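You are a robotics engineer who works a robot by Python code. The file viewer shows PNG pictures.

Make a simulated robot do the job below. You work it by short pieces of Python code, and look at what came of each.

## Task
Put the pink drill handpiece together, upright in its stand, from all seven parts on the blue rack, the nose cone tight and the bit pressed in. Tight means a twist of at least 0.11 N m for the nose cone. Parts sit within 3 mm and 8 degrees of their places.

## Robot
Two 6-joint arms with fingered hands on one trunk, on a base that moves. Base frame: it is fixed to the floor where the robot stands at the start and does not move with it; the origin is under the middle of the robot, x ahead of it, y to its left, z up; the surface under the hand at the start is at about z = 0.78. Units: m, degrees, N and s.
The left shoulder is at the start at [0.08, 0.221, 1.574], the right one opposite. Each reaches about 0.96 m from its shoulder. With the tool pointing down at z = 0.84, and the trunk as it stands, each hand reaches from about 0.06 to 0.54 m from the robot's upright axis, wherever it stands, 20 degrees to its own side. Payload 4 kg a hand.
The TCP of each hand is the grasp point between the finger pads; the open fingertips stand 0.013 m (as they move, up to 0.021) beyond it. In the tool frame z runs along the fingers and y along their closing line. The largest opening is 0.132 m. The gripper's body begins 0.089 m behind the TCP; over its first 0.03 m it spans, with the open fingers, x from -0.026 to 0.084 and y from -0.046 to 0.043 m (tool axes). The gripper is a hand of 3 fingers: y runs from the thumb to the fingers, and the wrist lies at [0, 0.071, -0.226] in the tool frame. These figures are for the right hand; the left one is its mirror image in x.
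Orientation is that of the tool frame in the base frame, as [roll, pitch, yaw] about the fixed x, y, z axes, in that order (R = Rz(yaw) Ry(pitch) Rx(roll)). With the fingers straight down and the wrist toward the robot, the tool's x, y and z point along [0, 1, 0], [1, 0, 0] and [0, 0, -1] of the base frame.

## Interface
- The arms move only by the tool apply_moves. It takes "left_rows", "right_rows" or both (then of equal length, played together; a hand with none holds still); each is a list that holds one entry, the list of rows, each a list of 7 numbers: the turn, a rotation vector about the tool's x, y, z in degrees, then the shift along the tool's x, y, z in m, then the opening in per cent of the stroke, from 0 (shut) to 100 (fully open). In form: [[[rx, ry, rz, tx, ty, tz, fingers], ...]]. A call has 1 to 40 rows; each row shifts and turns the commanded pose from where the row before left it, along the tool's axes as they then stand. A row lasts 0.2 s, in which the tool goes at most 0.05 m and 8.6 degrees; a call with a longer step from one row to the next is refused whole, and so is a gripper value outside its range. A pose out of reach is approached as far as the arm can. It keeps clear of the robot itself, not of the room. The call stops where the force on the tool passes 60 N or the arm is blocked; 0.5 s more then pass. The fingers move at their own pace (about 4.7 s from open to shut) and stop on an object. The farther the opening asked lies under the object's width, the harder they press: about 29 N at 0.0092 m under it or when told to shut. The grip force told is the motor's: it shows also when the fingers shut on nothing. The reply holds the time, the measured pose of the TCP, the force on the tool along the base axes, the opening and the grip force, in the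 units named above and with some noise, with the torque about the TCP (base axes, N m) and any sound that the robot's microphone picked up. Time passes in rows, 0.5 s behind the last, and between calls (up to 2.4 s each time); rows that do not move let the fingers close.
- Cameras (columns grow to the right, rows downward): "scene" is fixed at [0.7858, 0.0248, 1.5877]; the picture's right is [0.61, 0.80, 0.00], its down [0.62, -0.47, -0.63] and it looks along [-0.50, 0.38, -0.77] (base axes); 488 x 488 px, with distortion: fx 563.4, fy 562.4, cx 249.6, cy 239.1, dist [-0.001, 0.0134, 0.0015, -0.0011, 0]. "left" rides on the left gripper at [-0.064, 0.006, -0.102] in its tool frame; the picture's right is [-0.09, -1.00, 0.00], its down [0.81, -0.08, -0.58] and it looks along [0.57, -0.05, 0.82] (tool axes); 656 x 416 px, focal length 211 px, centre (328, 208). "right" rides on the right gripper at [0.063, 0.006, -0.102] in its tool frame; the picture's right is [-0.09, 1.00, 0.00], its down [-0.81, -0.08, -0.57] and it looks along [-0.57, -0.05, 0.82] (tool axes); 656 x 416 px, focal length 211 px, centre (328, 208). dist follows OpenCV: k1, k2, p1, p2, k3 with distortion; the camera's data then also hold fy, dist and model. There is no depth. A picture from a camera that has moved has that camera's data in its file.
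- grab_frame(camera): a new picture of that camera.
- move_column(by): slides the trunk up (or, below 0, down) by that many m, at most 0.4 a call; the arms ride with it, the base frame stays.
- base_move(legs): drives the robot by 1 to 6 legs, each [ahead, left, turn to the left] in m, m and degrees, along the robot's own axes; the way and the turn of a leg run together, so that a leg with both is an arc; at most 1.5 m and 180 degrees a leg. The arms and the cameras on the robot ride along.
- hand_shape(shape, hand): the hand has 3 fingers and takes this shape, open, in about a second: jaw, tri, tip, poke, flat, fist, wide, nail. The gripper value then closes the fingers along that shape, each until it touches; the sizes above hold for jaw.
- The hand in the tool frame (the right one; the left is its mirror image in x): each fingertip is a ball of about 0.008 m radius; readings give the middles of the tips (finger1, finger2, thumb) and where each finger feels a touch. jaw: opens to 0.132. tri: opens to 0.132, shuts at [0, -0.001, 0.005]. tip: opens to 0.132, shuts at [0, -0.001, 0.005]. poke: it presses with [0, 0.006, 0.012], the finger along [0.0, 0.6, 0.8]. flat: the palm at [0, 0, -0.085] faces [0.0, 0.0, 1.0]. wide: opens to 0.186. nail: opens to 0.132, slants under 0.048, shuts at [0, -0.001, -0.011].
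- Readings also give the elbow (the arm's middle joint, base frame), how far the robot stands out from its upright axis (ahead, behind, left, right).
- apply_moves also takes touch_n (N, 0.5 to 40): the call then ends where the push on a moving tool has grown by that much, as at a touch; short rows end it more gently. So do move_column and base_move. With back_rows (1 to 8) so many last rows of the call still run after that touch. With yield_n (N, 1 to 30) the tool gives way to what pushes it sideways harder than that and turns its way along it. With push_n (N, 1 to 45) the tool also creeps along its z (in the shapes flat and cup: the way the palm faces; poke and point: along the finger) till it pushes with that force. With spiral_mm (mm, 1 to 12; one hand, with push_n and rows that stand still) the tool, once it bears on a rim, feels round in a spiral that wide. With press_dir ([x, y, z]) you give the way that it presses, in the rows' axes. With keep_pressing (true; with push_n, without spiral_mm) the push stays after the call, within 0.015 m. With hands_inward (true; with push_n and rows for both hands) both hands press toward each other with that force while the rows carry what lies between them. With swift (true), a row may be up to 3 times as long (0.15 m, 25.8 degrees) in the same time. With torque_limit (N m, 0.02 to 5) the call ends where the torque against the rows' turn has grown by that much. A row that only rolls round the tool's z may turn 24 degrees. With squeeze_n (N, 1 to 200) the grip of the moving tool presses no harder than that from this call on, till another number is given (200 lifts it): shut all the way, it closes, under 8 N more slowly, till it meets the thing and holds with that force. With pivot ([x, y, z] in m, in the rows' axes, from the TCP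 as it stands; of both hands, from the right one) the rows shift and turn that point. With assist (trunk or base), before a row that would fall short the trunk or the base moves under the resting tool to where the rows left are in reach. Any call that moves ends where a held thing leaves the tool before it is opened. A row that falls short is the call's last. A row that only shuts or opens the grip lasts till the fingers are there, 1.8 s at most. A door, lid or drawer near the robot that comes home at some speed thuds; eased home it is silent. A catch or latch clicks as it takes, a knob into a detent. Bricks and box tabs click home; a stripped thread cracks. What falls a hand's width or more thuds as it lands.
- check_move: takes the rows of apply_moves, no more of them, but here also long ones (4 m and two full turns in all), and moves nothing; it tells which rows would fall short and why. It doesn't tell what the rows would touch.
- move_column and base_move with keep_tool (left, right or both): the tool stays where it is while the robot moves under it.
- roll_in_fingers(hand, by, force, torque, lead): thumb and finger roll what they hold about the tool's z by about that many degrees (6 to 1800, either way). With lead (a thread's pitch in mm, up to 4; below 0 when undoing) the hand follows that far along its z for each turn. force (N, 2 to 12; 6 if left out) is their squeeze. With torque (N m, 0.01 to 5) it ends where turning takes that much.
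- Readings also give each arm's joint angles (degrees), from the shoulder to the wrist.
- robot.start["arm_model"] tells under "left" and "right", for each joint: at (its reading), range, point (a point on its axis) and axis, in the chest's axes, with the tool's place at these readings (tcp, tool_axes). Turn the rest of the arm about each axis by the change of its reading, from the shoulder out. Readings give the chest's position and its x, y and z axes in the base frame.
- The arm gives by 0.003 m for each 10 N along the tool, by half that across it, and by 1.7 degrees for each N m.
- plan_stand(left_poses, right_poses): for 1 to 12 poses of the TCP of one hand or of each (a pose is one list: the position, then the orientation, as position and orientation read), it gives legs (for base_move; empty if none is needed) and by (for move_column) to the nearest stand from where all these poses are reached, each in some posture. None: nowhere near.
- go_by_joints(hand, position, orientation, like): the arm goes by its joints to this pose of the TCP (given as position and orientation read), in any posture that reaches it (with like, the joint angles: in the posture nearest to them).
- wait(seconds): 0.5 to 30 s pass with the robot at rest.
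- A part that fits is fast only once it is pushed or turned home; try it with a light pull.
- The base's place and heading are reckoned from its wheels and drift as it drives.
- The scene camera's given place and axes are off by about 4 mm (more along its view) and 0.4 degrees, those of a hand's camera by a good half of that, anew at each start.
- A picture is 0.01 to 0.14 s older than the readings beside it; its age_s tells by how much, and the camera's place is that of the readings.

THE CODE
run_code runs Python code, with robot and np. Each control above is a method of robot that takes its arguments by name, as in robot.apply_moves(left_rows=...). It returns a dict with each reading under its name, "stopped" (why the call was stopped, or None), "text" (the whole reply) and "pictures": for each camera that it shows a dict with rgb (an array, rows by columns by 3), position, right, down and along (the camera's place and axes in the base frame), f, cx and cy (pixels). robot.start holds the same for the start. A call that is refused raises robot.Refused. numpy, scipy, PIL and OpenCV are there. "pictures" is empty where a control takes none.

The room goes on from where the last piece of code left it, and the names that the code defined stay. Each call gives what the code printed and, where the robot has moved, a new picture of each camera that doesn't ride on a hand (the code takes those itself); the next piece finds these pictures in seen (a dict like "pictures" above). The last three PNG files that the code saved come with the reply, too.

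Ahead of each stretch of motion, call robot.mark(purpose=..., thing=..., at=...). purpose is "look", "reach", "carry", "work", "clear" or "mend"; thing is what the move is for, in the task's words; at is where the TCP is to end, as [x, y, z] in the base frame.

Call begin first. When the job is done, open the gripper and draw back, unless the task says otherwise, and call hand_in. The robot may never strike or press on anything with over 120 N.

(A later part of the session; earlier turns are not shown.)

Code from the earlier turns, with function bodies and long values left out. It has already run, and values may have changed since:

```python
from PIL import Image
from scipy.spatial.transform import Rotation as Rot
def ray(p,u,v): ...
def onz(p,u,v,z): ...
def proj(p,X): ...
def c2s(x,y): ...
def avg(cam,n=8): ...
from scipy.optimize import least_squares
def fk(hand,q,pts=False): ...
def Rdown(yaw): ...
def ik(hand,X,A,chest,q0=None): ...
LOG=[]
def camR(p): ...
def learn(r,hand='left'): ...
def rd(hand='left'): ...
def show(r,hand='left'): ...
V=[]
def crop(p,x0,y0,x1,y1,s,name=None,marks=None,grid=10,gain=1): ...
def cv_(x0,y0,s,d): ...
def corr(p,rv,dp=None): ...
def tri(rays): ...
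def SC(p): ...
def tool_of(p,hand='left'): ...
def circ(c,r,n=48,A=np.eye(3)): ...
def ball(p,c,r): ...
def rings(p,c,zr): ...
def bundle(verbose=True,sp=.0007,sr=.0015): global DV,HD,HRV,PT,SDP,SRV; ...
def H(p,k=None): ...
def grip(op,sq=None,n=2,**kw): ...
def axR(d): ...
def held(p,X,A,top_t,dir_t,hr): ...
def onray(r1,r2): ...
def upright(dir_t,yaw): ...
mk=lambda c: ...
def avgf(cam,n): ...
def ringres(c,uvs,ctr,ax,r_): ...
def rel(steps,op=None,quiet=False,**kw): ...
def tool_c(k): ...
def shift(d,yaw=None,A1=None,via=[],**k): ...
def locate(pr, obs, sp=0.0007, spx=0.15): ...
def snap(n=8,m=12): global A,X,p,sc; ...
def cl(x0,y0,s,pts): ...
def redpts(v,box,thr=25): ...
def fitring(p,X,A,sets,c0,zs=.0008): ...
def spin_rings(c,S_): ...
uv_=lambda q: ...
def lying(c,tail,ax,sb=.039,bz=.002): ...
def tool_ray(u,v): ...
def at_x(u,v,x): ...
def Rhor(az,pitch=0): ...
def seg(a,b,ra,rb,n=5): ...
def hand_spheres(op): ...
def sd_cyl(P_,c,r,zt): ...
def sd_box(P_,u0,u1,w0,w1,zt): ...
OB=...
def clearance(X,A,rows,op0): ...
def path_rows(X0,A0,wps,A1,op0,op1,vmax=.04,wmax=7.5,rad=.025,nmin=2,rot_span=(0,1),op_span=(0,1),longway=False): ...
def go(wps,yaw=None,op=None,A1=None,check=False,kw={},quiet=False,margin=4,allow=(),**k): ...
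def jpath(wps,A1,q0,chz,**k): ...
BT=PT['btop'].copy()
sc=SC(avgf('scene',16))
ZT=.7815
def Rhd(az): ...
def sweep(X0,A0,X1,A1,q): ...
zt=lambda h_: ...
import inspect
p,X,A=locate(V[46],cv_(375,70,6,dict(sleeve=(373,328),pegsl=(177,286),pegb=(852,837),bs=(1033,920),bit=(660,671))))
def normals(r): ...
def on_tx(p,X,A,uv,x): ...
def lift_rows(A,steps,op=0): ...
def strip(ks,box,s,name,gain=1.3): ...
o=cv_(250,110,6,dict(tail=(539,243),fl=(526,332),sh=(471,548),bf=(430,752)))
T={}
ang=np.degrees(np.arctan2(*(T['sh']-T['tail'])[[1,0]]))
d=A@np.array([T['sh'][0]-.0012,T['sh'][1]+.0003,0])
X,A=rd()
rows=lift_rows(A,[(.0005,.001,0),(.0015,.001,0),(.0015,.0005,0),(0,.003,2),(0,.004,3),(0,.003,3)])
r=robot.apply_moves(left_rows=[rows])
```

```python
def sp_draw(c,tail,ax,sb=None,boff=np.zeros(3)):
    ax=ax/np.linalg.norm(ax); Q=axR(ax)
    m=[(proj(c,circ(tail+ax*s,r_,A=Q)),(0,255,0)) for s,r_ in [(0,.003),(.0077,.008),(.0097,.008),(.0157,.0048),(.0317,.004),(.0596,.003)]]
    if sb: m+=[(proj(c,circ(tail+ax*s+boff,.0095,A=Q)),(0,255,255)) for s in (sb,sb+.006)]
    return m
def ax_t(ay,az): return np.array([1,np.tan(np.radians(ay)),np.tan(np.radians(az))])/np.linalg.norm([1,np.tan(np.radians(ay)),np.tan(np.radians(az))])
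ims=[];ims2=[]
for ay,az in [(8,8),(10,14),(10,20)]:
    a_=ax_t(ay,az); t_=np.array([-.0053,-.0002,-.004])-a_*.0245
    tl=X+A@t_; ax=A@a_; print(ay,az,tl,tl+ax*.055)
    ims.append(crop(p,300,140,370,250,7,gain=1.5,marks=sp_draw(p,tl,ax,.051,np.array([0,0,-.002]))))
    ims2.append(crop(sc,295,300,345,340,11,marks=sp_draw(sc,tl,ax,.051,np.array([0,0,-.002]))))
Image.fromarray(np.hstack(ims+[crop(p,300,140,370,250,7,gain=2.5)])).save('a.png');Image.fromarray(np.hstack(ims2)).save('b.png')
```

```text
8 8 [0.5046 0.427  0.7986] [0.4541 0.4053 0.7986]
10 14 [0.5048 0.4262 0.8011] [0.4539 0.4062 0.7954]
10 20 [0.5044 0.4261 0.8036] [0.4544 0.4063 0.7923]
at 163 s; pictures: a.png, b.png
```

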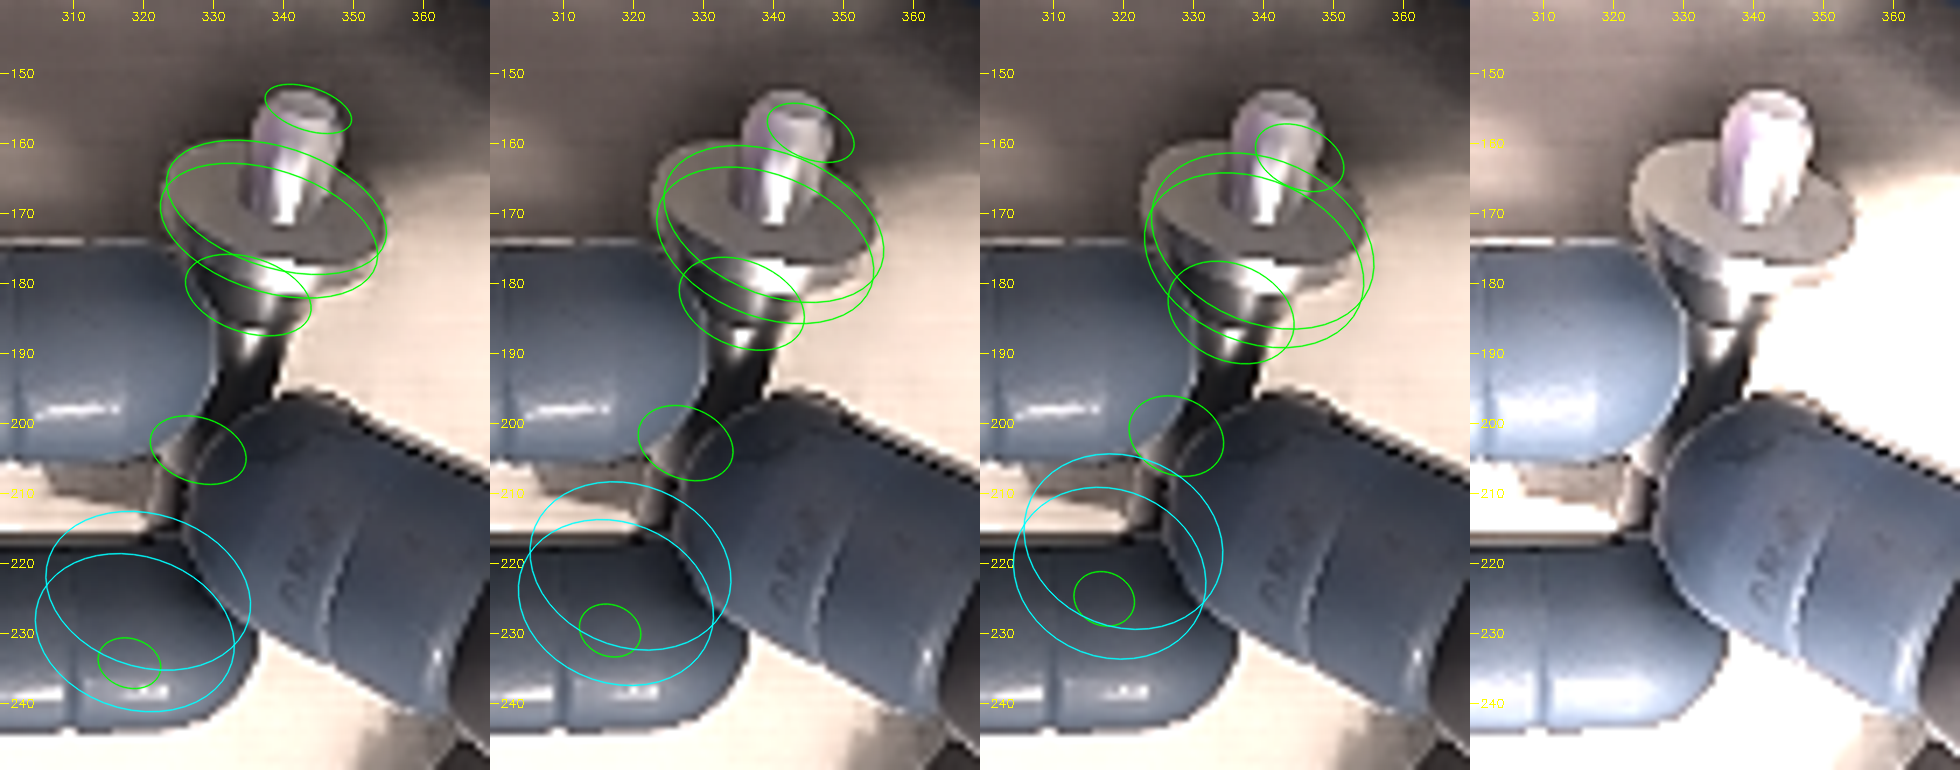

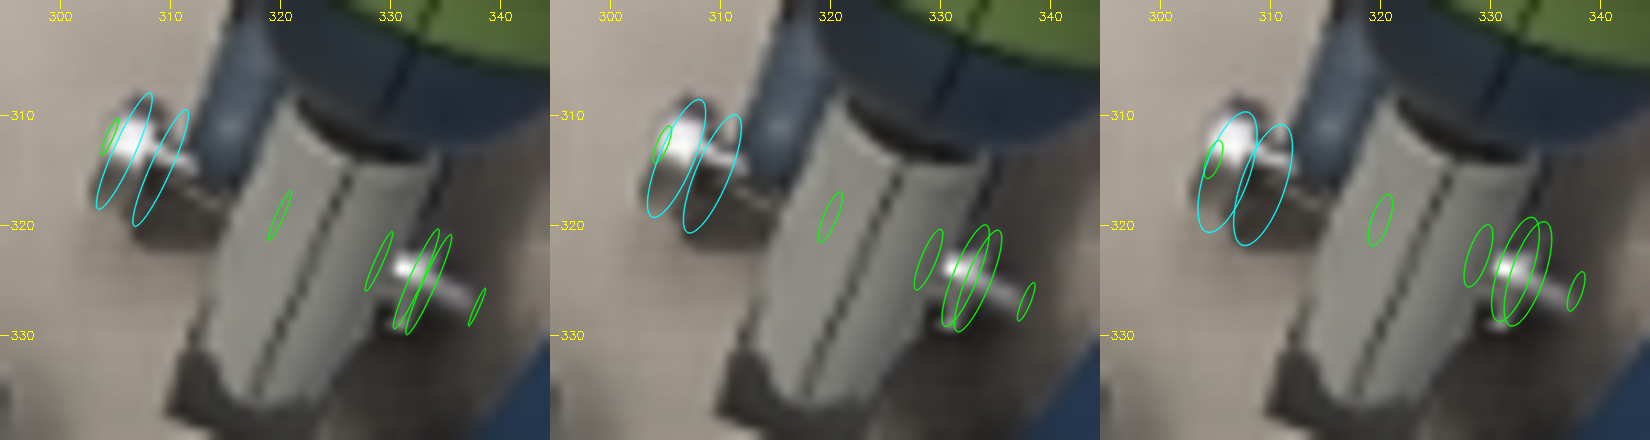

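```python
a_=ax_t(7,7); t_=np.array([-.0053,-.0002,-.004])-a_*.0245
def vert(a_t,az):
    ax=np.cross(a_t,[1.,0,0]); s_=np.linalg.norm(ax)
    return Rhd(az)@Rot.from_rotvec(ax/s_*np.arcsin(s_)).as_matrix()
def static_clear(X,A,op):
    S_=hand_spheres(op);Pw=X+S_[:,:3]@A.T
    return {k:float(round((f(Pw)-S_[:,3]).min()*1000,1)) for k,f in OB.items()}
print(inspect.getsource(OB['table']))
for az in (-40,-30,-20,-10,0):
    A1=vert(a_,az); Xf=BT+[0,0,-.0077]-A1@t_
    print(az,Xf,A1@a_,static_clear(Xf,A1,0),'cam',Xf+A1@np.array([-.066,.006,-.106]),'wrist',Xf+A1@np.array([0,.071,-.226]))
X,A=rd()
for az in (-30,-15):
    A1=vert(a_,az); rv=Rot.from_matrix(A.T@A1).as_rotvec(); print(np.degrees(rv))
    for k in (.1,.2,.3,.4,.5,.6,.7,.8,.9,1):
        Ak=A@Rot.from_rotvec(rv*k).as_matrix()
        for z in np.arange(.80,.95,.005):
            c=static_clear(np.array([.475,.405,z]),Ak,0)
            if min(c.values())>10 and z+(Ak@t_)[2]>.792: break
        print(az,k,round(z,3),'elev',round(np.degrees(np.arcsin((Ak@a_)[2]))),min(c,key=c.get))
```

```text
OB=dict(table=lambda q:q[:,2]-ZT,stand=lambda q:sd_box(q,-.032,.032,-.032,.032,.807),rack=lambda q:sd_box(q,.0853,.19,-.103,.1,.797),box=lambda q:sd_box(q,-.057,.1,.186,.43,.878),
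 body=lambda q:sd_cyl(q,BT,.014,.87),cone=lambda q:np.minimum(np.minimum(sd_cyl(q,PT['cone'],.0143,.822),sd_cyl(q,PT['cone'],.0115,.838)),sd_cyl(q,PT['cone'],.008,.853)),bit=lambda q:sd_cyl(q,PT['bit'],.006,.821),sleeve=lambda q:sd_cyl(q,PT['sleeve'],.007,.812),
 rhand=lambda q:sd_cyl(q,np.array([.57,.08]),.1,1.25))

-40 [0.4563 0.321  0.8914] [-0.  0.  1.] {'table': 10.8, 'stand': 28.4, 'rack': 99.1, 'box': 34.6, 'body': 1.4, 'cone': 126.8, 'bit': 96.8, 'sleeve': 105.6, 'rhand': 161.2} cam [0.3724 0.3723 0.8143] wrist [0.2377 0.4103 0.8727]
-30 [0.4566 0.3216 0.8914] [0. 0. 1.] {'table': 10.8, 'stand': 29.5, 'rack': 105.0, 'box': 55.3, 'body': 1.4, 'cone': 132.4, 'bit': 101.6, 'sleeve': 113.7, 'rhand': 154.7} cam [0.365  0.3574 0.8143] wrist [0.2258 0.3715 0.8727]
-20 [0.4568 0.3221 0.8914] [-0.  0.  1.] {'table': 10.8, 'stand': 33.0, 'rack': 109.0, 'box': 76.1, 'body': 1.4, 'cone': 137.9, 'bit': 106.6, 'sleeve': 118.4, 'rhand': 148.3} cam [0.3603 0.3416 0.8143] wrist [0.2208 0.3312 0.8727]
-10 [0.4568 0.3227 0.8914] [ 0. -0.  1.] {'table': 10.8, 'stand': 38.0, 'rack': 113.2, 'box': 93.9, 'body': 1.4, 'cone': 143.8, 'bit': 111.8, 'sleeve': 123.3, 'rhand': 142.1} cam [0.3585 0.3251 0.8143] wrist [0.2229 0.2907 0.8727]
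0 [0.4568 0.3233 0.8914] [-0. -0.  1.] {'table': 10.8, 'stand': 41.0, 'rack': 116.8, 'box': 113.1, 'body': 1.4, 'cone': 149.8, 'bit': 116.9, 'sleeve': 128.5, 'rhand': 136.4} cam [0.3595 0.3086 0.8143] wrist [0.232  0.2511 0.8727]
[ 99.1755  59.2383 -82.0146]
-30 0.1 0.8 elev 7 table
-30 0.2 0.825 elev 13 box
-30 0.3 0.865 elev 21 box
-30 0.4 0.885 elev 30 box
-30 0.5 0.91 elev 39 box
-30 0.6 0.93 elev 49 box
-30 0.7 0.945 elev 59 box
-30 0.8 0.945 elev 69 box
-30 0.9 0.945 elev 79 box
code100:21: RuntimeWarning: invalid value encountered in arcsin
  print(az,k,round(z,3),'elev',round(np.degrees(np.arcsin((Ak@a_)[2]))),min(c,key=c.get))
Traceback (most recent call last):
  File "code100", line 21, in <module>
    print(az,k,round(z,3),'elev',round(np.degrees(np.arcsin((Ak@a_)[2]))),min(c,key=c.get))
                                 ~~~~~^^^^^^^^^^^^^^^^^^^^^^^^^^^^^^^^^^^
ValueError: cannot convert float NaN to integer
at 163 s; pictures: none, as the robot has not moved
```

```python
X,A=rd()
Am=A@Rot.from_rotvec(np.radians([4,28,-6])).as_matrix()
print('elev',np.degrees(np.arcsin((Am@a_)[2])))
robot.mark(purpose='mend',thing='spindle',at=[0.4566,0.3216,0.8914])
go([X+[-.002,-.004,.03]],A1=Am,vmax=.006,wmax=5,check=True)
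```

```text
elev 28.67909170799519
8 rows; clearance {'table': 15.7, 'stand': 23.8, 'rack': 22.8, 'box': 35.4, 'bit': 33.4, 'sleeve': 37.5}
left hand would fall short: row 5, 6 (row 5: the arm is stretched; short by 0.004 m and 5.0 degrees; the last pose is in reach with the trunk moved by -0.15 m; with assist the robot looks for a place from which the rows are in reach)
left fingertips at the last pose, as now bent (base frame): [[0.482, 0.429, 0.827], [0.472, 0.413, 0.844], [0.485, 0.412, 0.837]]
at 163 s; pictures: scene
```

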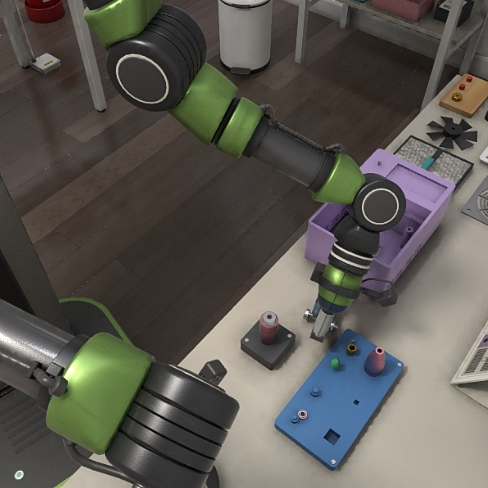

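```python
X,A=rd()
for az in (-30,-20):
    A1=vert(a_,az); tgt=BT+[0,0,.014]-A1@t_
    wps=[(.475,.405,.87),(.468,.375,.93),tgt]
    go(wps,A1=A1,vmax=.008,wmax=5,rot_span=(0.0,.93),check=True,rad=.04)
    rows=path_rows(X,A,wps,A1,0,0,vmax=.008,wmax=5,rot_span=(0,.93),rad=.04)
    Xk,Ak=X.copy(),A.copy(); m=9
    for rw in rows:
        Xk=Xk+Ak@np.array(rw[3:6]);Ak=Ak@Rot.from_rotvec(np.radians(rw[:3])).as_matrix()
        P_=Xk+np.array([t_+a_*s for s in (0,.008,.03,.058)])@Ak.T
        m=min(m,min((f(P_)-[.003,.008,.004,.012]).min() for k,f in OB.items() if k!='table'))
    print('spindle clearance',m)
```

```text
33 rows; clearance {'table': 15.8, 'stand': 24.0, 'rack': 22.9, 'box': -20.0, 'body': 24.6, 'bit': 33.8, 'sleeve': 38.8}
every row is in reach
left fingertips at the last pose, as now bent (base frame): [[0.444, 0.32, 0.902], [0.443, 0.33, 0.924], [0.448, 0.336, 0.911]]
spindle clearance 0.007863257346889682
34 rows; clearance {'table': 15.8, 'stand': 24.0, 'rack': 22.9, 'box': -21.2, 'body': 24.6, 'bit': 33.8, 'sleeve': 38.8}
every row is in reach
left fingertips at the last pose, as now bent (base frame): [[0.445, 0.318, 0.902], [0.443, 0.328, 0.924], [0.447, 0.335, 0.912]]
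spindle clearance 0.007863697049048435
at 163 s; pictures: scene
```

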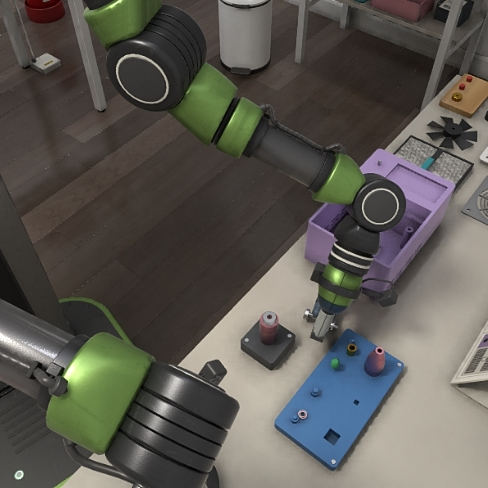

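```python
A1=vert(a_,-30); tgt=BT+[0,0,.014]-A1@t_
for wps,rs in [([(.477,.40,.88),(.468,.36,.94),tgt],(.12,.95)),([(.48,.395,.88),(.468,.35,.945),tgt],(.1,.95)),([(.48,.39,.89),(.465,.345,.95),tgt],(.12,.95))]:
    go(wps,A1=A1,vmax=.008,wmax=5,rot_span=rs,check=True,rad=.04)
```

```text
37 rows; clearance {'table': 15.9, 'stand': 23.6, 'rack': 22.8, 'box': -4.0, 'body': 24.7, 'bit': 33.8, 'sleeve': 39.1}
every row is in reach
left fingertips at the last pose, as now bent (base frame): [[0.444, 0.32, 0.902], [0.443, 0.33, 0.924], [0.448, 0.336, 0.911]]
36 rows; clearance {'table': 15.9, 'stand': 23.6, 'rack': 22.8, 'box': -1.7, 'body': 24.7, 'bit': 33.8, 'sleeve': 39.1}
every row is in reach
left fingertips at the last pose, as now bent (base frame): [[0.444, 0.32, 0.902], [0.443, 0.33, 0.924], [0.448, 0.336, 0.911]]
37 rows; clearance {'table': 15.9, 'stand': 23.6, 'rack': 22.8, 'box': 3.7, 'body': 24.7, 'bit': 33.8, 'sleeve': 39.2}
every row is in reach
left fingertips at the last pose, as now bent (base frame): [[0.444, 0.32, 0.902], [0.443, 0.33, 0.925], [0.448, 0.336, 0.912]]
at 163 s; pictures: scene
```

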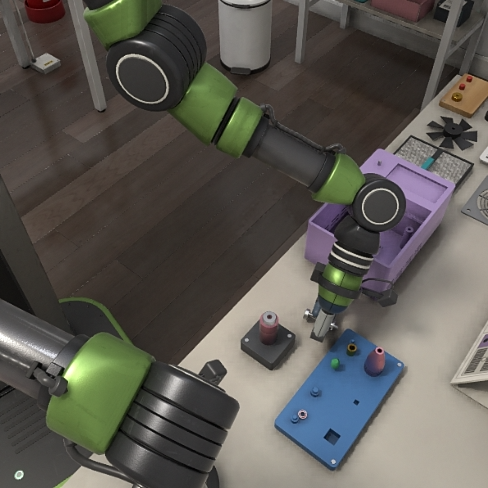

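```python
def rows_fn(X0,A0,wps,Rf,n,op=0,rad=.04):
    rw=path_rows(X0,A0,wps,A0,op,op,vmax=1,nmin=n,rad=rad)
    Ps=X0+np.cumsum([A0@np.array(q[3:6]) for q in rw],axis=0)
    w=np.minimum(np.minimum(np.arange(1,n+1),np.arange(n,0,-1))/3.,1); u=np.cumsum(w)/w.sum()
    rows=[];Xp,Ap=X0,A0
    for Xn,k in zip(Ps,u):
        An=Rf(k); rows.append([float(v) for v in np.r_[np.degrees(Rot.from_matrix(Ap.T@An).as_rotvec()),Ap.T@(Xn-Xp),op(k) if callable(op) else op]]); Xp,Ap=Xn,An
    return rows
Rz=lambda d:Rot.from_euler('z',d,degrees=True).as_matrix()
dy=119; rest=Rot.from_matrix(A.T@Rz(-dy)@A1).as_rotvec(); print(np.degrees(rest))
C={}
for nm,gp in dict(a=[0,.25,.5,.75,1],b=[0,.15,.35,.65,1],c=[0,.13,.27,.55,1]).items():
  for zz in (.92,.935):
    from scipy.interpolate import PchipInterpolator as PI
    g=PI([0,.25,.5,.75,1],gp)
    Rf=lambda u:Rz(dy*min(u/.95,1))@A@Rot.from_rotvec(rest*g(min(u/.95,1))).as_matrix()
    rows=rows_fn(X,A,[(.477,.405,.87),(.468,.365,zz),tgt],Rf,32)
    c=clearance(X,A,rows,0); C[nm,zz]=rows
    print(nm,zz,{a:b for a,b in c.items() if b<30},max(np.linalg.norm(q[:3]) for q in rows),robot.check_move(left_rows=[rows])['text'][:200])
```

```text
[-5.2379 88.8441 -5.7646]
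a 0.92 {'table': 15.8, 'stand': 24.0, 'rack': 22.7, 'box': -13.5, 'body': 24.1} 5.353057493266582 every row is in reach
left fingertips at the last pose, as now bent (base frame): [[0.444, 0.32, 0.902], [0.443, 0.33, 0.924], [0.448, 0.336, 0.912]]
a 0.935 {'table': 15.9, 'stand': 24.0, 'rack': 22.7, 'box': -5.7, 'body': 24.1} 5.353057493266582 every row is in reach
left fingertips at the last pose, as now bent (base frame): [[0.444, 0.32, 0.902], [0.443, 0.33, 0.924], [0.449, 0.336, 0.911]]
b 0.92 {'table': 15.9, 'stand': 23.9, 'rack': 22.8, 'box': 7.2, 'body': 24.3} 6.387525837968257 every row is in reach
left fingertips at the last pose, as now bent (base frame): [[0.444, 0.32, 0.902], [0.444, 0.33, 0.924], [0.449, 0.336, 0.912]]
b 0.935 {'table': 15.9, 'stand': 23.9, 'rack': 22.8, 'box': 15.7, 'body': 24.3} 6.387525837968257 every row is in reach
left fingertips at the last pose, as now bent (base frame): [[0.444, 0.32, 0.902], [0.444, 0.33, 0.924], [0.449, 0.336, 0.912]]
c 0.92 {'table': 15.9, 'stand': 23.9, 'rack': 22.8, 'box': 22.5, 'body': 24.4} 7.873665908020392 every row is in reach
left fingertips at the last pose, as now bent (base frame): [[0.444, 0.32, 0.902], [0.444, 0.33, 0.924], [0.449, 0.336, 0.911]]
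c 0.935 {'table': 15.9, 'stand': 23.9, 'rack': 22.8, 'body': 24.3} 7.873665908020392 every row is in reach
left fingertips at the last pose, as now bent (base frame): [[0.444, 0.32, 0.902], [0.443, 0.331, 0.924], [0.448, 0.336, 0.911]]
at 163 s; pictures: scene
```

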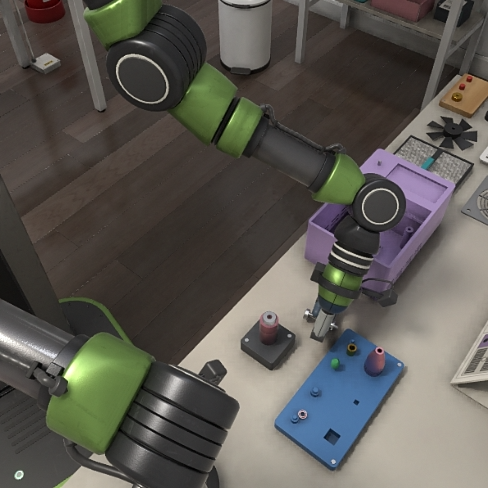

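```python
g=PI([0,.25,.5,.75,1],[0,.14,.28,.56,1])
rows=rows_fn(X,A,[(.477,.405,.87),(.468,.365,.928),tgt],Rf,36)
c=clearance(X,A,rows,0); print(c); assert min(c.values())>15
assert 'every row is in reach' in robot.check_move(left_rows=[rows])['text']
r=robot.apply_moves(left_rows=[rows]); LOG.append(r); show(r); normals(r)
snap()
Image.fromarray(p['rgb'].astype(np.uint8)).save('a.png')
crop(p,260,90,400,270,6,'b.png',gain=1.4);crop(sc,225,265,315,355,10,'c.png');
```

```text
{'table': 15.8, 'stand': 23.9, 'rack': 22.7, 'box': 25.5, 'body': 24.2, 'cone': 43.9, 'bit': 33.5, 'sleeve': 37.0, 'rhand': 154.2}
t 170.8 stop: None
  position [0.4554, 0.3244, 0.9131]; orientation [45.5, -80.1, 104.7]; force [0.9, -1.1, 0.2]; moment [0.0, 0.02, 0.01]; opening 0.0; grip_force 11.5; shape nail; fingertips [[-0.0119, 0.0071, -0.01], [0.012, 0.0013, -0.013], [0.0002, -0.0085, -0.0128]]; touch [[-0.0068, 0.0023, -0.003], None, [-0.0037, -0.0056, -0.003]]; joint angles [46.7, -9.6, 0.0, 58.9, 132.1, -53.3, 134.1]; joints allow a turn about the tool's z of [50.0, -20.0]
  # chest position: [0.0022, 0.0023, 1.5238]
    [-11.9   7.1 -10. ] [ 5.1 -4.8  7. ] wedge 56.0
    [ 12.    1.3 -13. ] None
    [  0.2  -8.5 -12.8] [-3.9  2.9  9.8] wedge 74.0
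view 61 [0.4561 0.3238 0.9133]
at 171 s; pictures: scene, a.png, b.png, c.png
```

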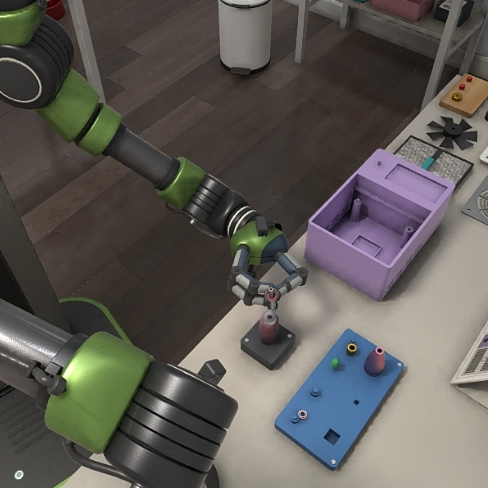

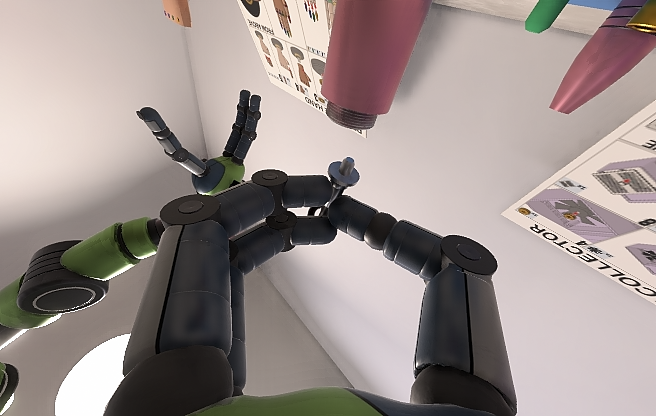

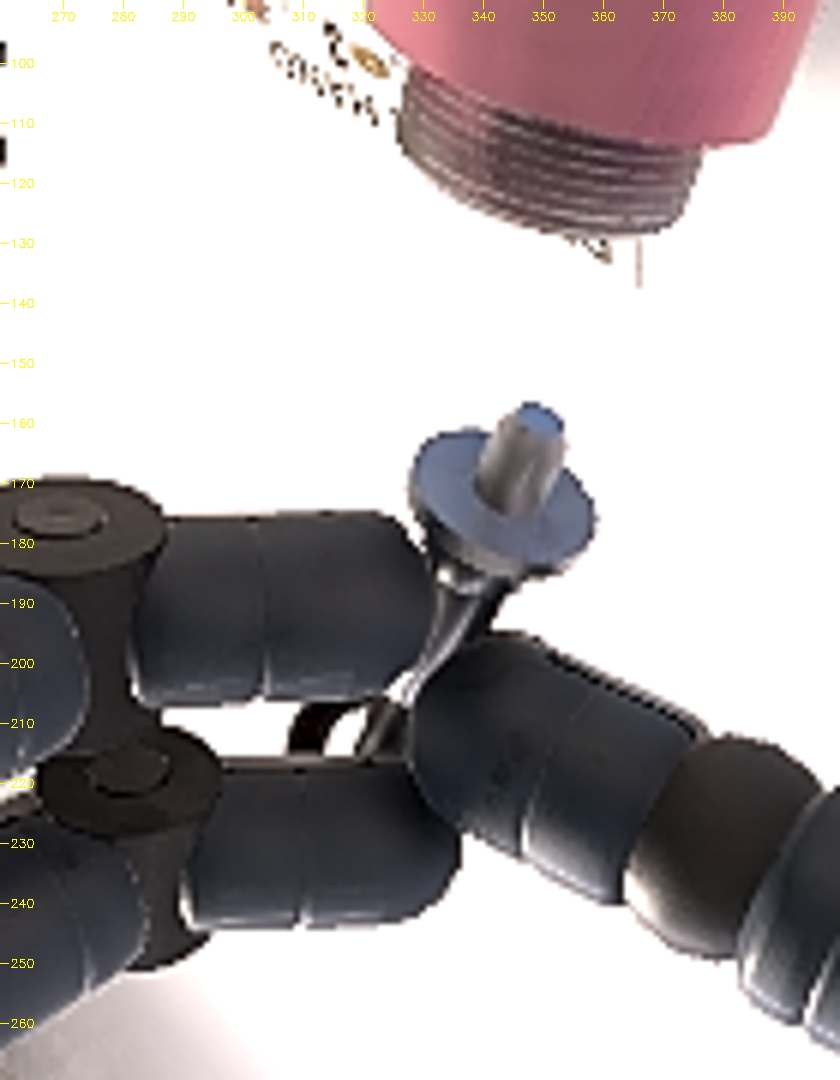

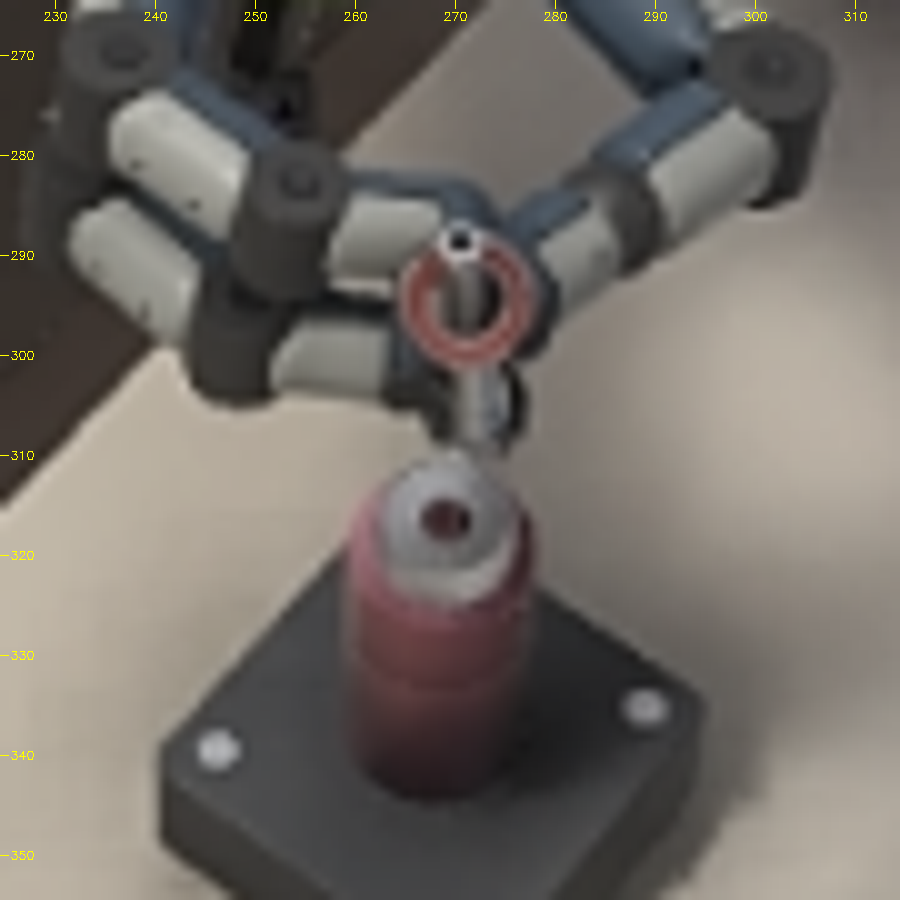

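```python
crop(p,310,145,370,220,14,'a.png',gain=1.1)
crop(p,312,80,402,140,12,'b.png',marks=rings(p,BT,[(BT[2],.01),(BT[2]-.008,.014)]))
crop(sc,255,280,287,328,22,'c.png',gain=1.3,marks=[proj(sc,BT)]);
```

```text
at 171 s; pictures: a.png, b.png, c.png
```

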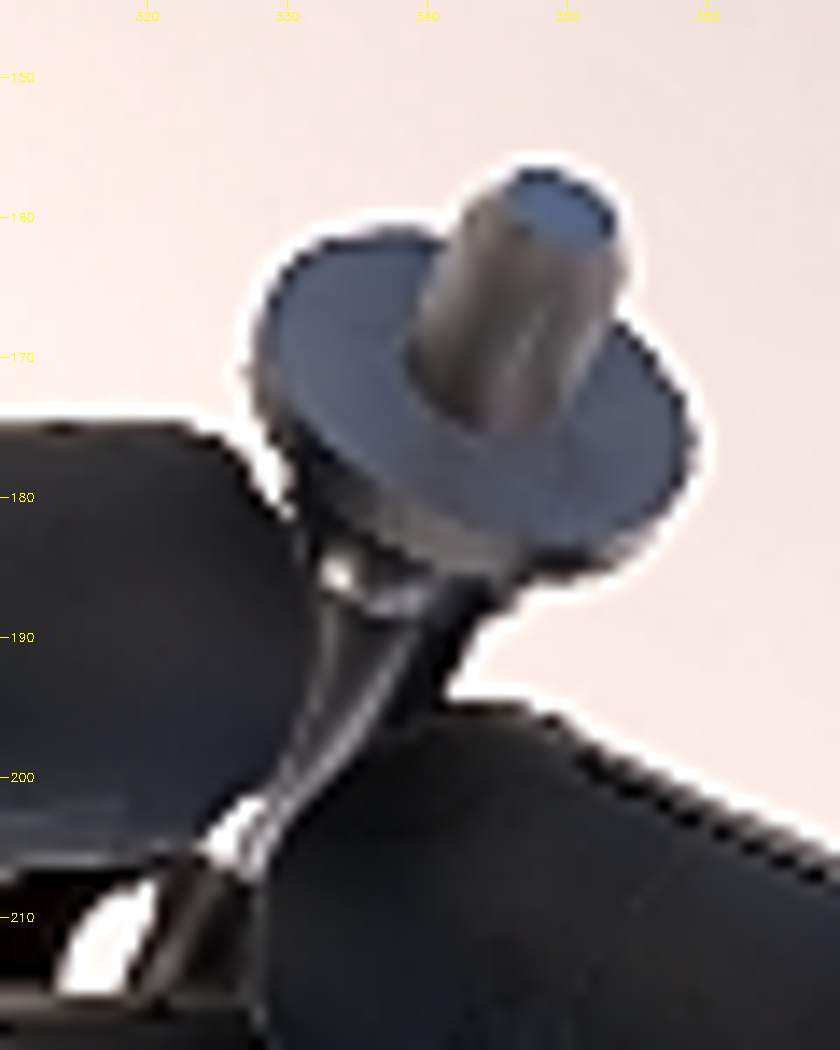

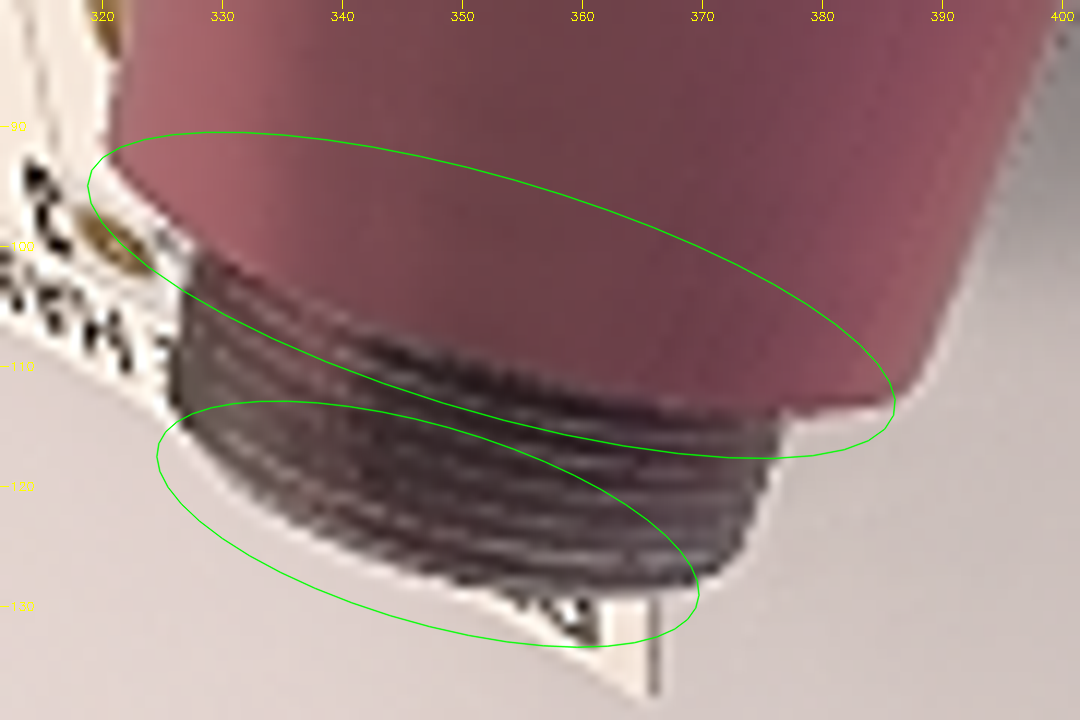

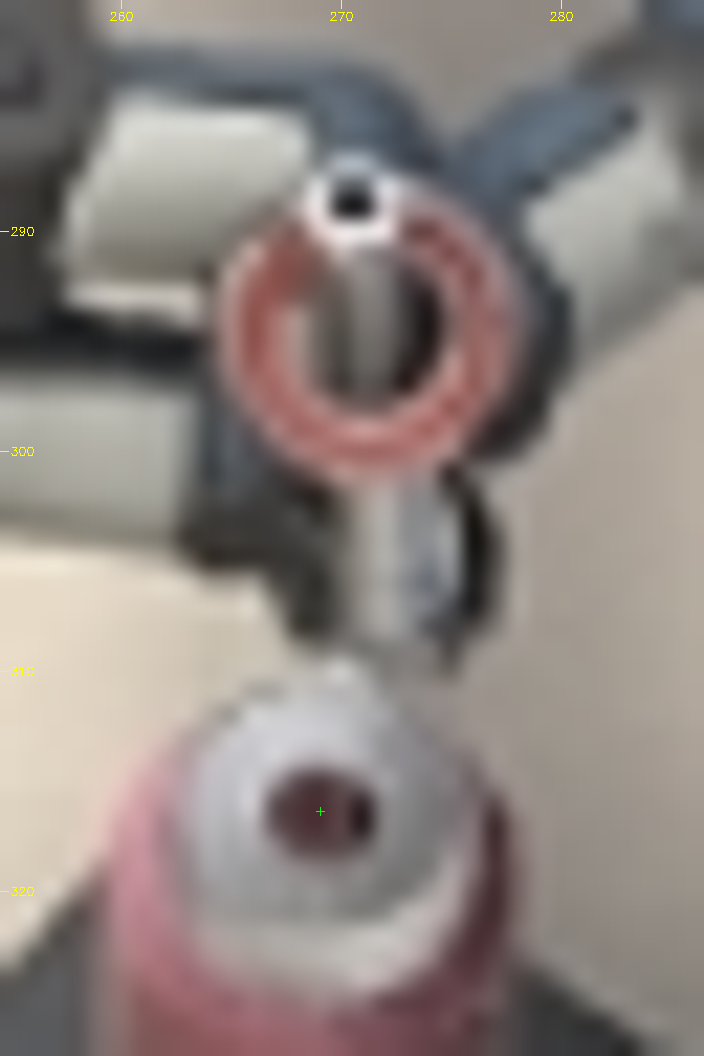

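```python
def ringpx(c,uvs,ctr,ax,r_):
    Q=axR(ax); t=np.linspace(0,2*np.pi,181); P=proj(c,ctr+r_*(np.outer(np.cos(t),Q[:,0])+np.outer(np.sin(t),Q[:,1])))
    a=P[:-1];e=P[1:]-a;out=[]
    for uv in uvs:
        k=np.clip(((uv-a)*e).sum(1)/(e*e).sum(1),0,1); d=uv-(a+e*k[:,None]); n=np.linalg.norm(d,axis=1); i=n.argmin()
        out.append(n[i]*np.sign(e[i,0]*d[i,1]-e[i,1]*d[i,0]))
    return np.array(out)
Z=np.array([0,0,1.])
ob=dict(fl=cl(310,145,14,[(400,229),(330,240),(272,290),(260,345),(290,420),(370,487),(470,533),(560,549),(640,530),(688,470),(688,400),(645,342)]),
 end=cl(310,145,14,[(561,208)])[0], tip=cl(255,280,22,[(352,200)])[0],
 boss=cl(312,80,12,[(182,428),(250,492),(330,543),(440,580),(560,598),(660,595),(715,574)]),
 sh=cl(312,80,12,[(110,160),(195,245),(300,305),(480,372),(660,405),(790,413),(890,400)]))
def fit_sp(v,sc,ob,pin=None):
    X0,A0=tool_of(v)
    def un(x):
        c=H(v); c['position']=c['position']+x[:3]; Xc=X0+x[:3]; a=ax_t(*x[6:8]); return c,Xc,Xc+A0@x[3:6],A0@a,a
    def f(x):
        c,Xc,tl,ax,a=un(x); o=[x[:3]/.0012]
        o.append(ringpx(c,ob['fl'],tl+ax*x[8],ax,.008+x[9])/.3); o.append([(x[8]-.0077)/.0005,x[9]/.00015,x[10]/.0003,x[11]/.0002,x[12]/.0007])
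        if 'end' in ob: o.append((proj(c,tl)-ob['end'])/.3)
        o.append((proj(sc,tl+ax*(x[8]+.0519))-ob['tip'])/.2)
        o.append(ringpx(c,ob['boss'],BT+Z*x[12],Z,.01+x[10])/.5); o.append(ringpx(c,ob['sh'],BT+Z*(x[12]-.008),Z,.014+x[11])/.5)
        q=np.array([-.0053,-.001,-.004])-x[3:6]; o.append((q-a*(q@a))/.001)
        return np.concatenate(o)
    s=least_squares(f,np.r_[0,0,0,t_,10,15,.0077,0,0,0,0],x_scale=np.r_[[.001]*6,1,1,[.0003]*5])
    c,Xc,tl,ax,a=un(s.x); sd=np.sqrt(np.diag(np.linalg.inv(s.jac.T@s.jac)))
    print('x',s.x[:6]*1000,s.x[6:8],s.x[8:]*1000,'\nsd',sd[:6]*1000,sd[6:8],'\nres',np.round(s.fun,1)); print('tail-BT',(tl-BT)*1000,'axis',ax)
    return c,Xc,A0,s.x[3:6],a
p,X,A,t_,a_=fit_sp(V[61],sc,ob)
crop(p,300,85,400,225,7,'a.png',marks=rings(p,BT,[(BT[2],.01),(BT[2]-.008,.014)])+sp_draw(p,X+A@t_,A@a_))
crop(sc,255,280,287,328,22,'c.png',gain=1.3,marks=sp_draw(sc,X+A@t_,A@a_));
```

```text
x [ -1.6698   0.2914   0.6782 -28.6514  -6.2681 -10.342 ] [11.7738 14.1082] [ 7.6855 -0.0291 -0.0997  0.1212 -0.199 ] 
sd [0.6943 0.2938 0.6228 0.3904 0.1604 0.8846] [0.3831 0.6896] 
res [-1.4  0.2  0.6 -0.1  0.1  0.7 -0.2 -1.   0.3  0.4 -0.2  0.1  0.7 -1.   0.1 -0.  -0.2 -0.3  0.6 -0.3 -0.1 -0.   0.3  0.  -0.2  1.1 -0.   0.2  0.8
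  0.7 -1.  -0.1 -0.4 -1.1 -1.3  0.1  0.7  0.2 -0.2  0.4  0.4]
tail-BT [-3.5559  6.9825 14.7996] axis [ 0.0646 -0.1284  0.9896]
at 171 s; pictures: a.png, c.png
```

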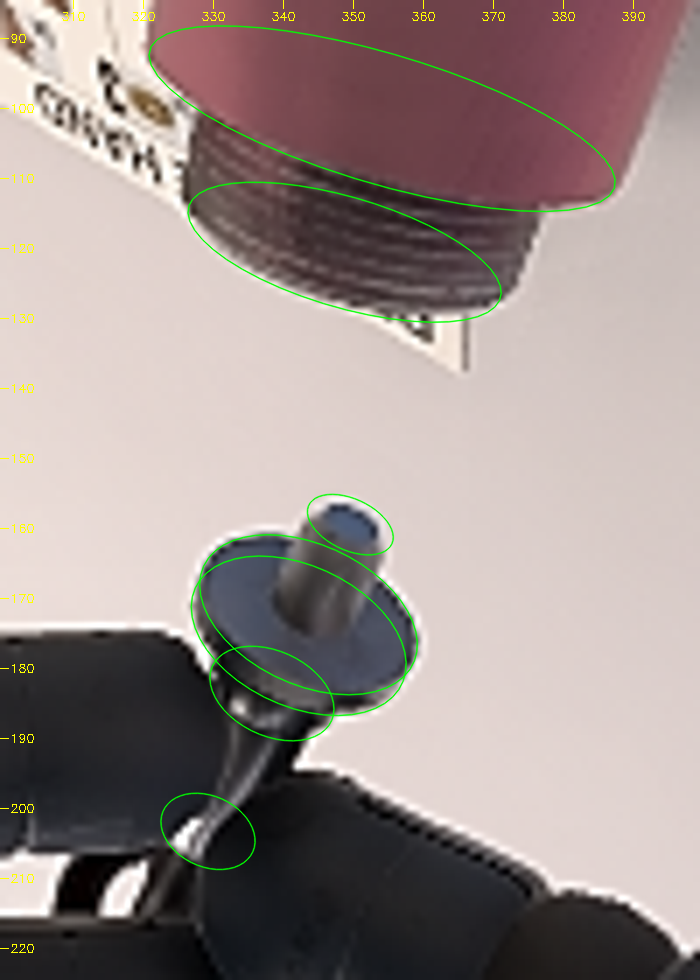

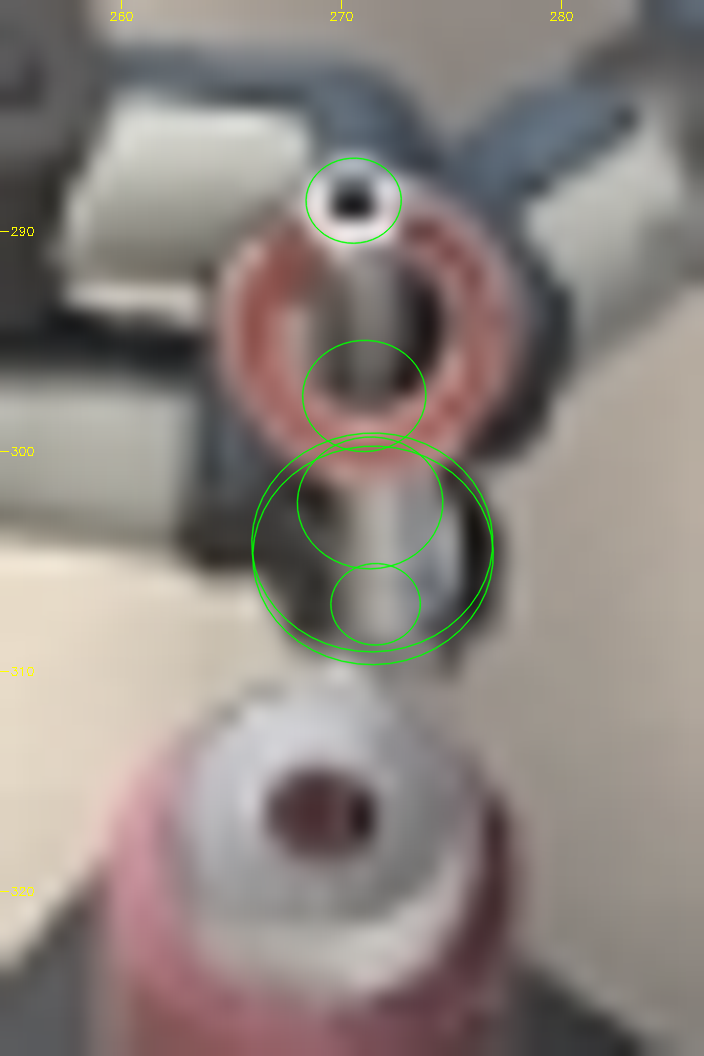

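```python
e1,e2=onz(sc,240,299,ZT),onz(sc,304,232,ZT); print(e1,e2,uv_(e1),uv_(e2))
for ay,azz in [(11.8,14.1),(11.8,11),(11.8,9),(10,8)]:
  for dep in (.005,.0075):
    A1=vert(ax_t(ay,azz),-30); Xf=BT+[0,0,-dep]-A1@t_
    c=static_clear(Xf,A1,0); cam=Xf+A1@np.array([-.066,.006,-.106])
    print(ay,azz,dep,{k:c[k] for k in('table','stand','body')},static_clear(Xf,A1,25)['body'],'cam',cam,uv_(cam))
```

```text
[0.3562 0.3412 0.7815] [0.3093 0.527  0.7815] [-0.0898  0.0418  0.7815] [-0.0897  0.2334  0.7815]
11.8 14.1 0.005 {'table': 4.5, 'stand': 23.0, 'body': 4.6} 12.3 cam [0.3696 0.3461 0.808 ] [-0.0756  0.0432  0.808 ]
11.8 14.1 0.0075 {'table': 2.0, 'stand': 23.0, 'body': 2.1} 10.3 cam [0.3696 0.3461 0.8055] [-0.0756  0.0432  0.8055]
11.8 11 0.005 {'table': 9.1, 'stand': 25.8, 'body': 4.8} 12.4 cam [0.3673 0.3479 0.8126] [-0.0774  0.0456  0.8126]
11.8 11 0.0075 {'table': 6.6, 'stand': 25.5, 'body': 2.3} 10.4 cam [0.3673 0.3479 0.8101] [-0.0774  0.0456  0.8101]
11.8 9 0.005 {'table': 12.1, 'stand': 27.6, 'body': 5.0} 12.5 cam [0.3659 0.3491 0.8156] [-0.0785  0.047   0.8156]
11.8 9 0.0075 {'table': 9.6, 'stand': 27.3, 'body': 2.5} 10.4 cam [0.3659 0.3491 0.8131] [-0.0785  0.047   0.8131]
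10 8 0.005 {'table': 12.9, 'stand': 27.9, 'body': 4.7} 12.7 cam [0.3659 0.3507 0.8164] [-0.0781  0.0486  0.8164]
10 8 0.0075 {'table': 10.4, 'stand': 27.5, 'body': 2.2} 10.6 cam [0.3659 0.3507 0.8139] [-0.0781  0.0486  0.8139]
at 171 s; pictures: none, as the robot has not moved
```

```python
A1=vert(ax_t(11.8,10.5),-30); tgt=BT+[0,0,.003]-A1@t_
r=shift(tgt-X,A1=A1,vmax=.004,wmax=2); normals(r)
snap()
crop(p,312,110,402,195,12,'a.png',gain=1.1)
crop(sc,255,280,287,328,22,'c.png',gain=1.3,marks=[proj(sc,BT)]);
```

```text
6 rows; clearance {'table': 17.2, 'stand': 26.1, 'body': 12.2}
t 172.4 stop: None
  position [0.4595, 0.3194, 0.9016]; orientation [47.8, -74.7, 102.0]; force [0.5, 0.2, 0.1]; moment [0.0, 0.0, 0.03]; opening 0.0; grip_force 12.1; shape nail; fingertips [[-0.0119, 0.0071, -0.01], [0.012, 0.0013, -0.013], [0.0002, -0.0085, -0.0128]]; touch [[-0.0071, 0.0018, -0.0028], None, [-0.0043, -0.0049, -0.0036]]; joint angles [44.7, -6.5, 0.0, 51.2, 136.1, -55.4, 134.5]; joints allow a turn about the tool's z of [30.0, -20.0]
  # chest position: [0.0023, 0.0023, 1.5238]
    [-11.9   7.1 -10. ] [ 4.8 -5.3  7.2] wedge 54.0
    [ 12.    1.3 -13. ] None
    [  0.2  -8.5 -12.8] [-4.5  3.6  9.2] wedge 69.0
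view 62 [0.4601 0.3197 0.9021]
at 172 s; pictures: scene, a.png, c.png
```

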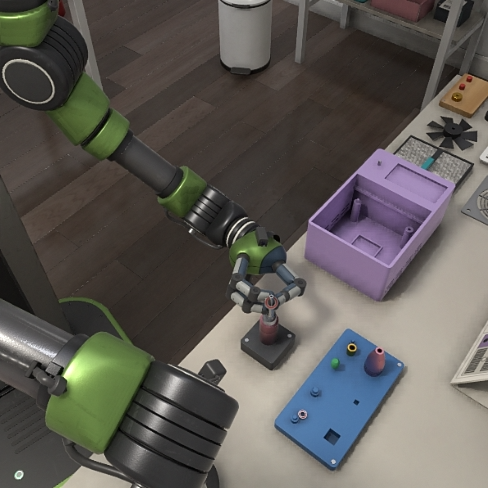

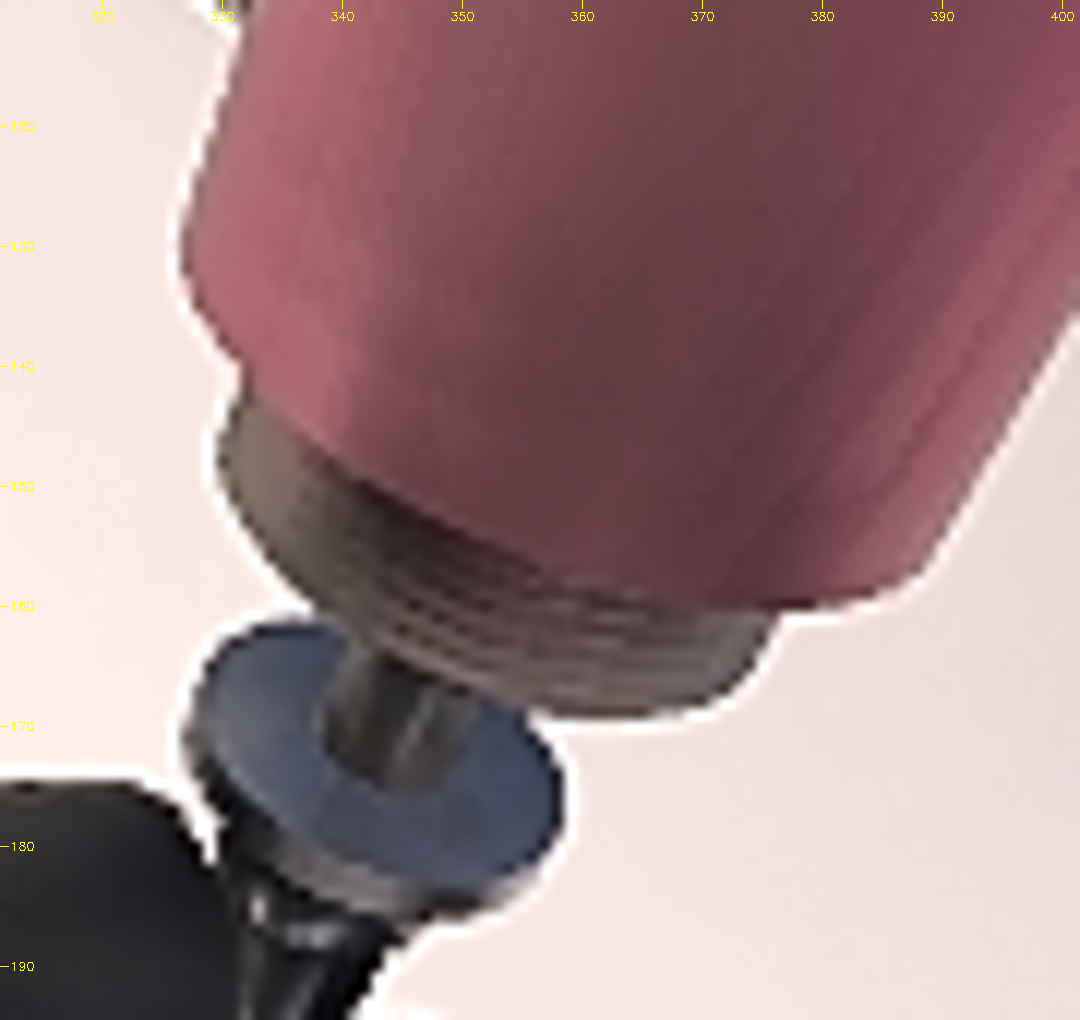

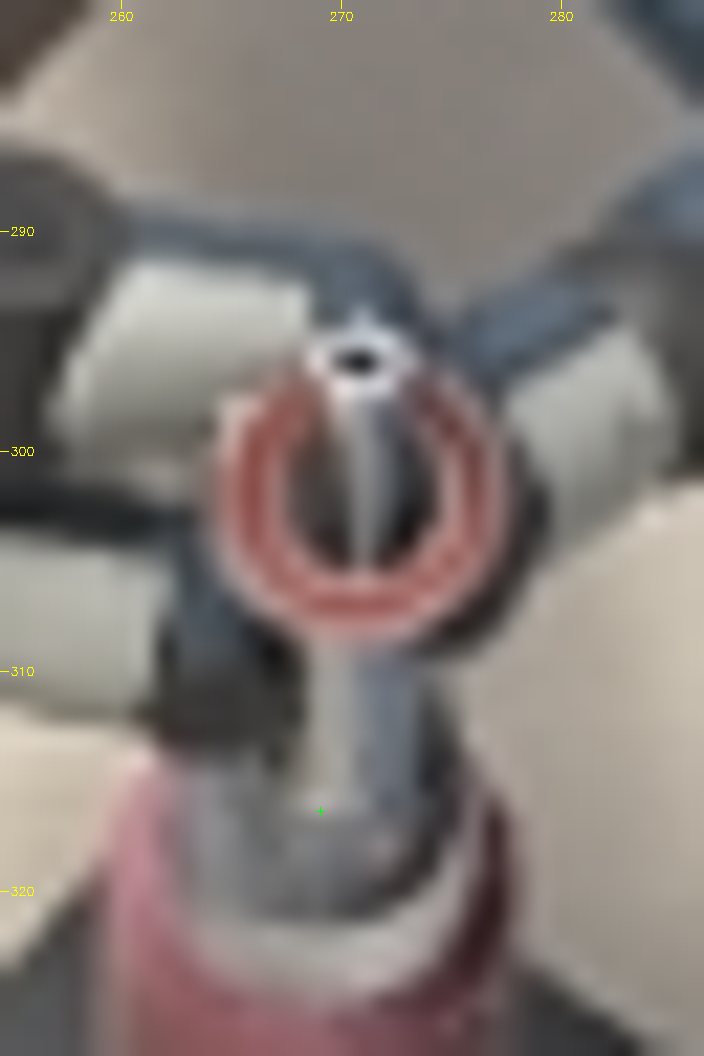

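```python
ob2=dict(fl=cl(312,110,12,[(300,618),(245,630),(205,668),(195,720),(222,783),(290,840),(370,880),(450,892),(520,872),(560,825),(562,770),(533,720)]),
 tip=cl(255,280,22,[(358,362)])[0], end=ob['end']+[-.2,0],
 boss=cl(312,110,12,[(218,460),(245,530),(310,602),(400,655),(470,688),(560,714),(640,718),(720,700),(758,665)]),
 sh=cl(312,110,12,[(183,260),(205,318),(245,372),(330,455),(450,527),(580,577),(700,603),(820,610),(900,588),(930,560)]))
p,X,A,t_,a_=fit_sp(V[62],sc,ob2)
crop(p,300,105,400,225,8,'a.png',marks=rings(p,BT,[(BT[2],.01),(BT[2]-.008,.014)])+sp_draw(p,X+A@t_,A@a_));
```

```text
Traceback (most recent call last):
  File "code110", line 3, in <module>
    tip=cl(255,280,22,[(358,362)])[0], end=ob['end']+[-.2,0],
                                           ~~~~~~~~~^~~~~~~~
TypeError: can only concatenate tuple (not "list") to tuple
at 172 s; pictures: none, as the robot has not moved
```

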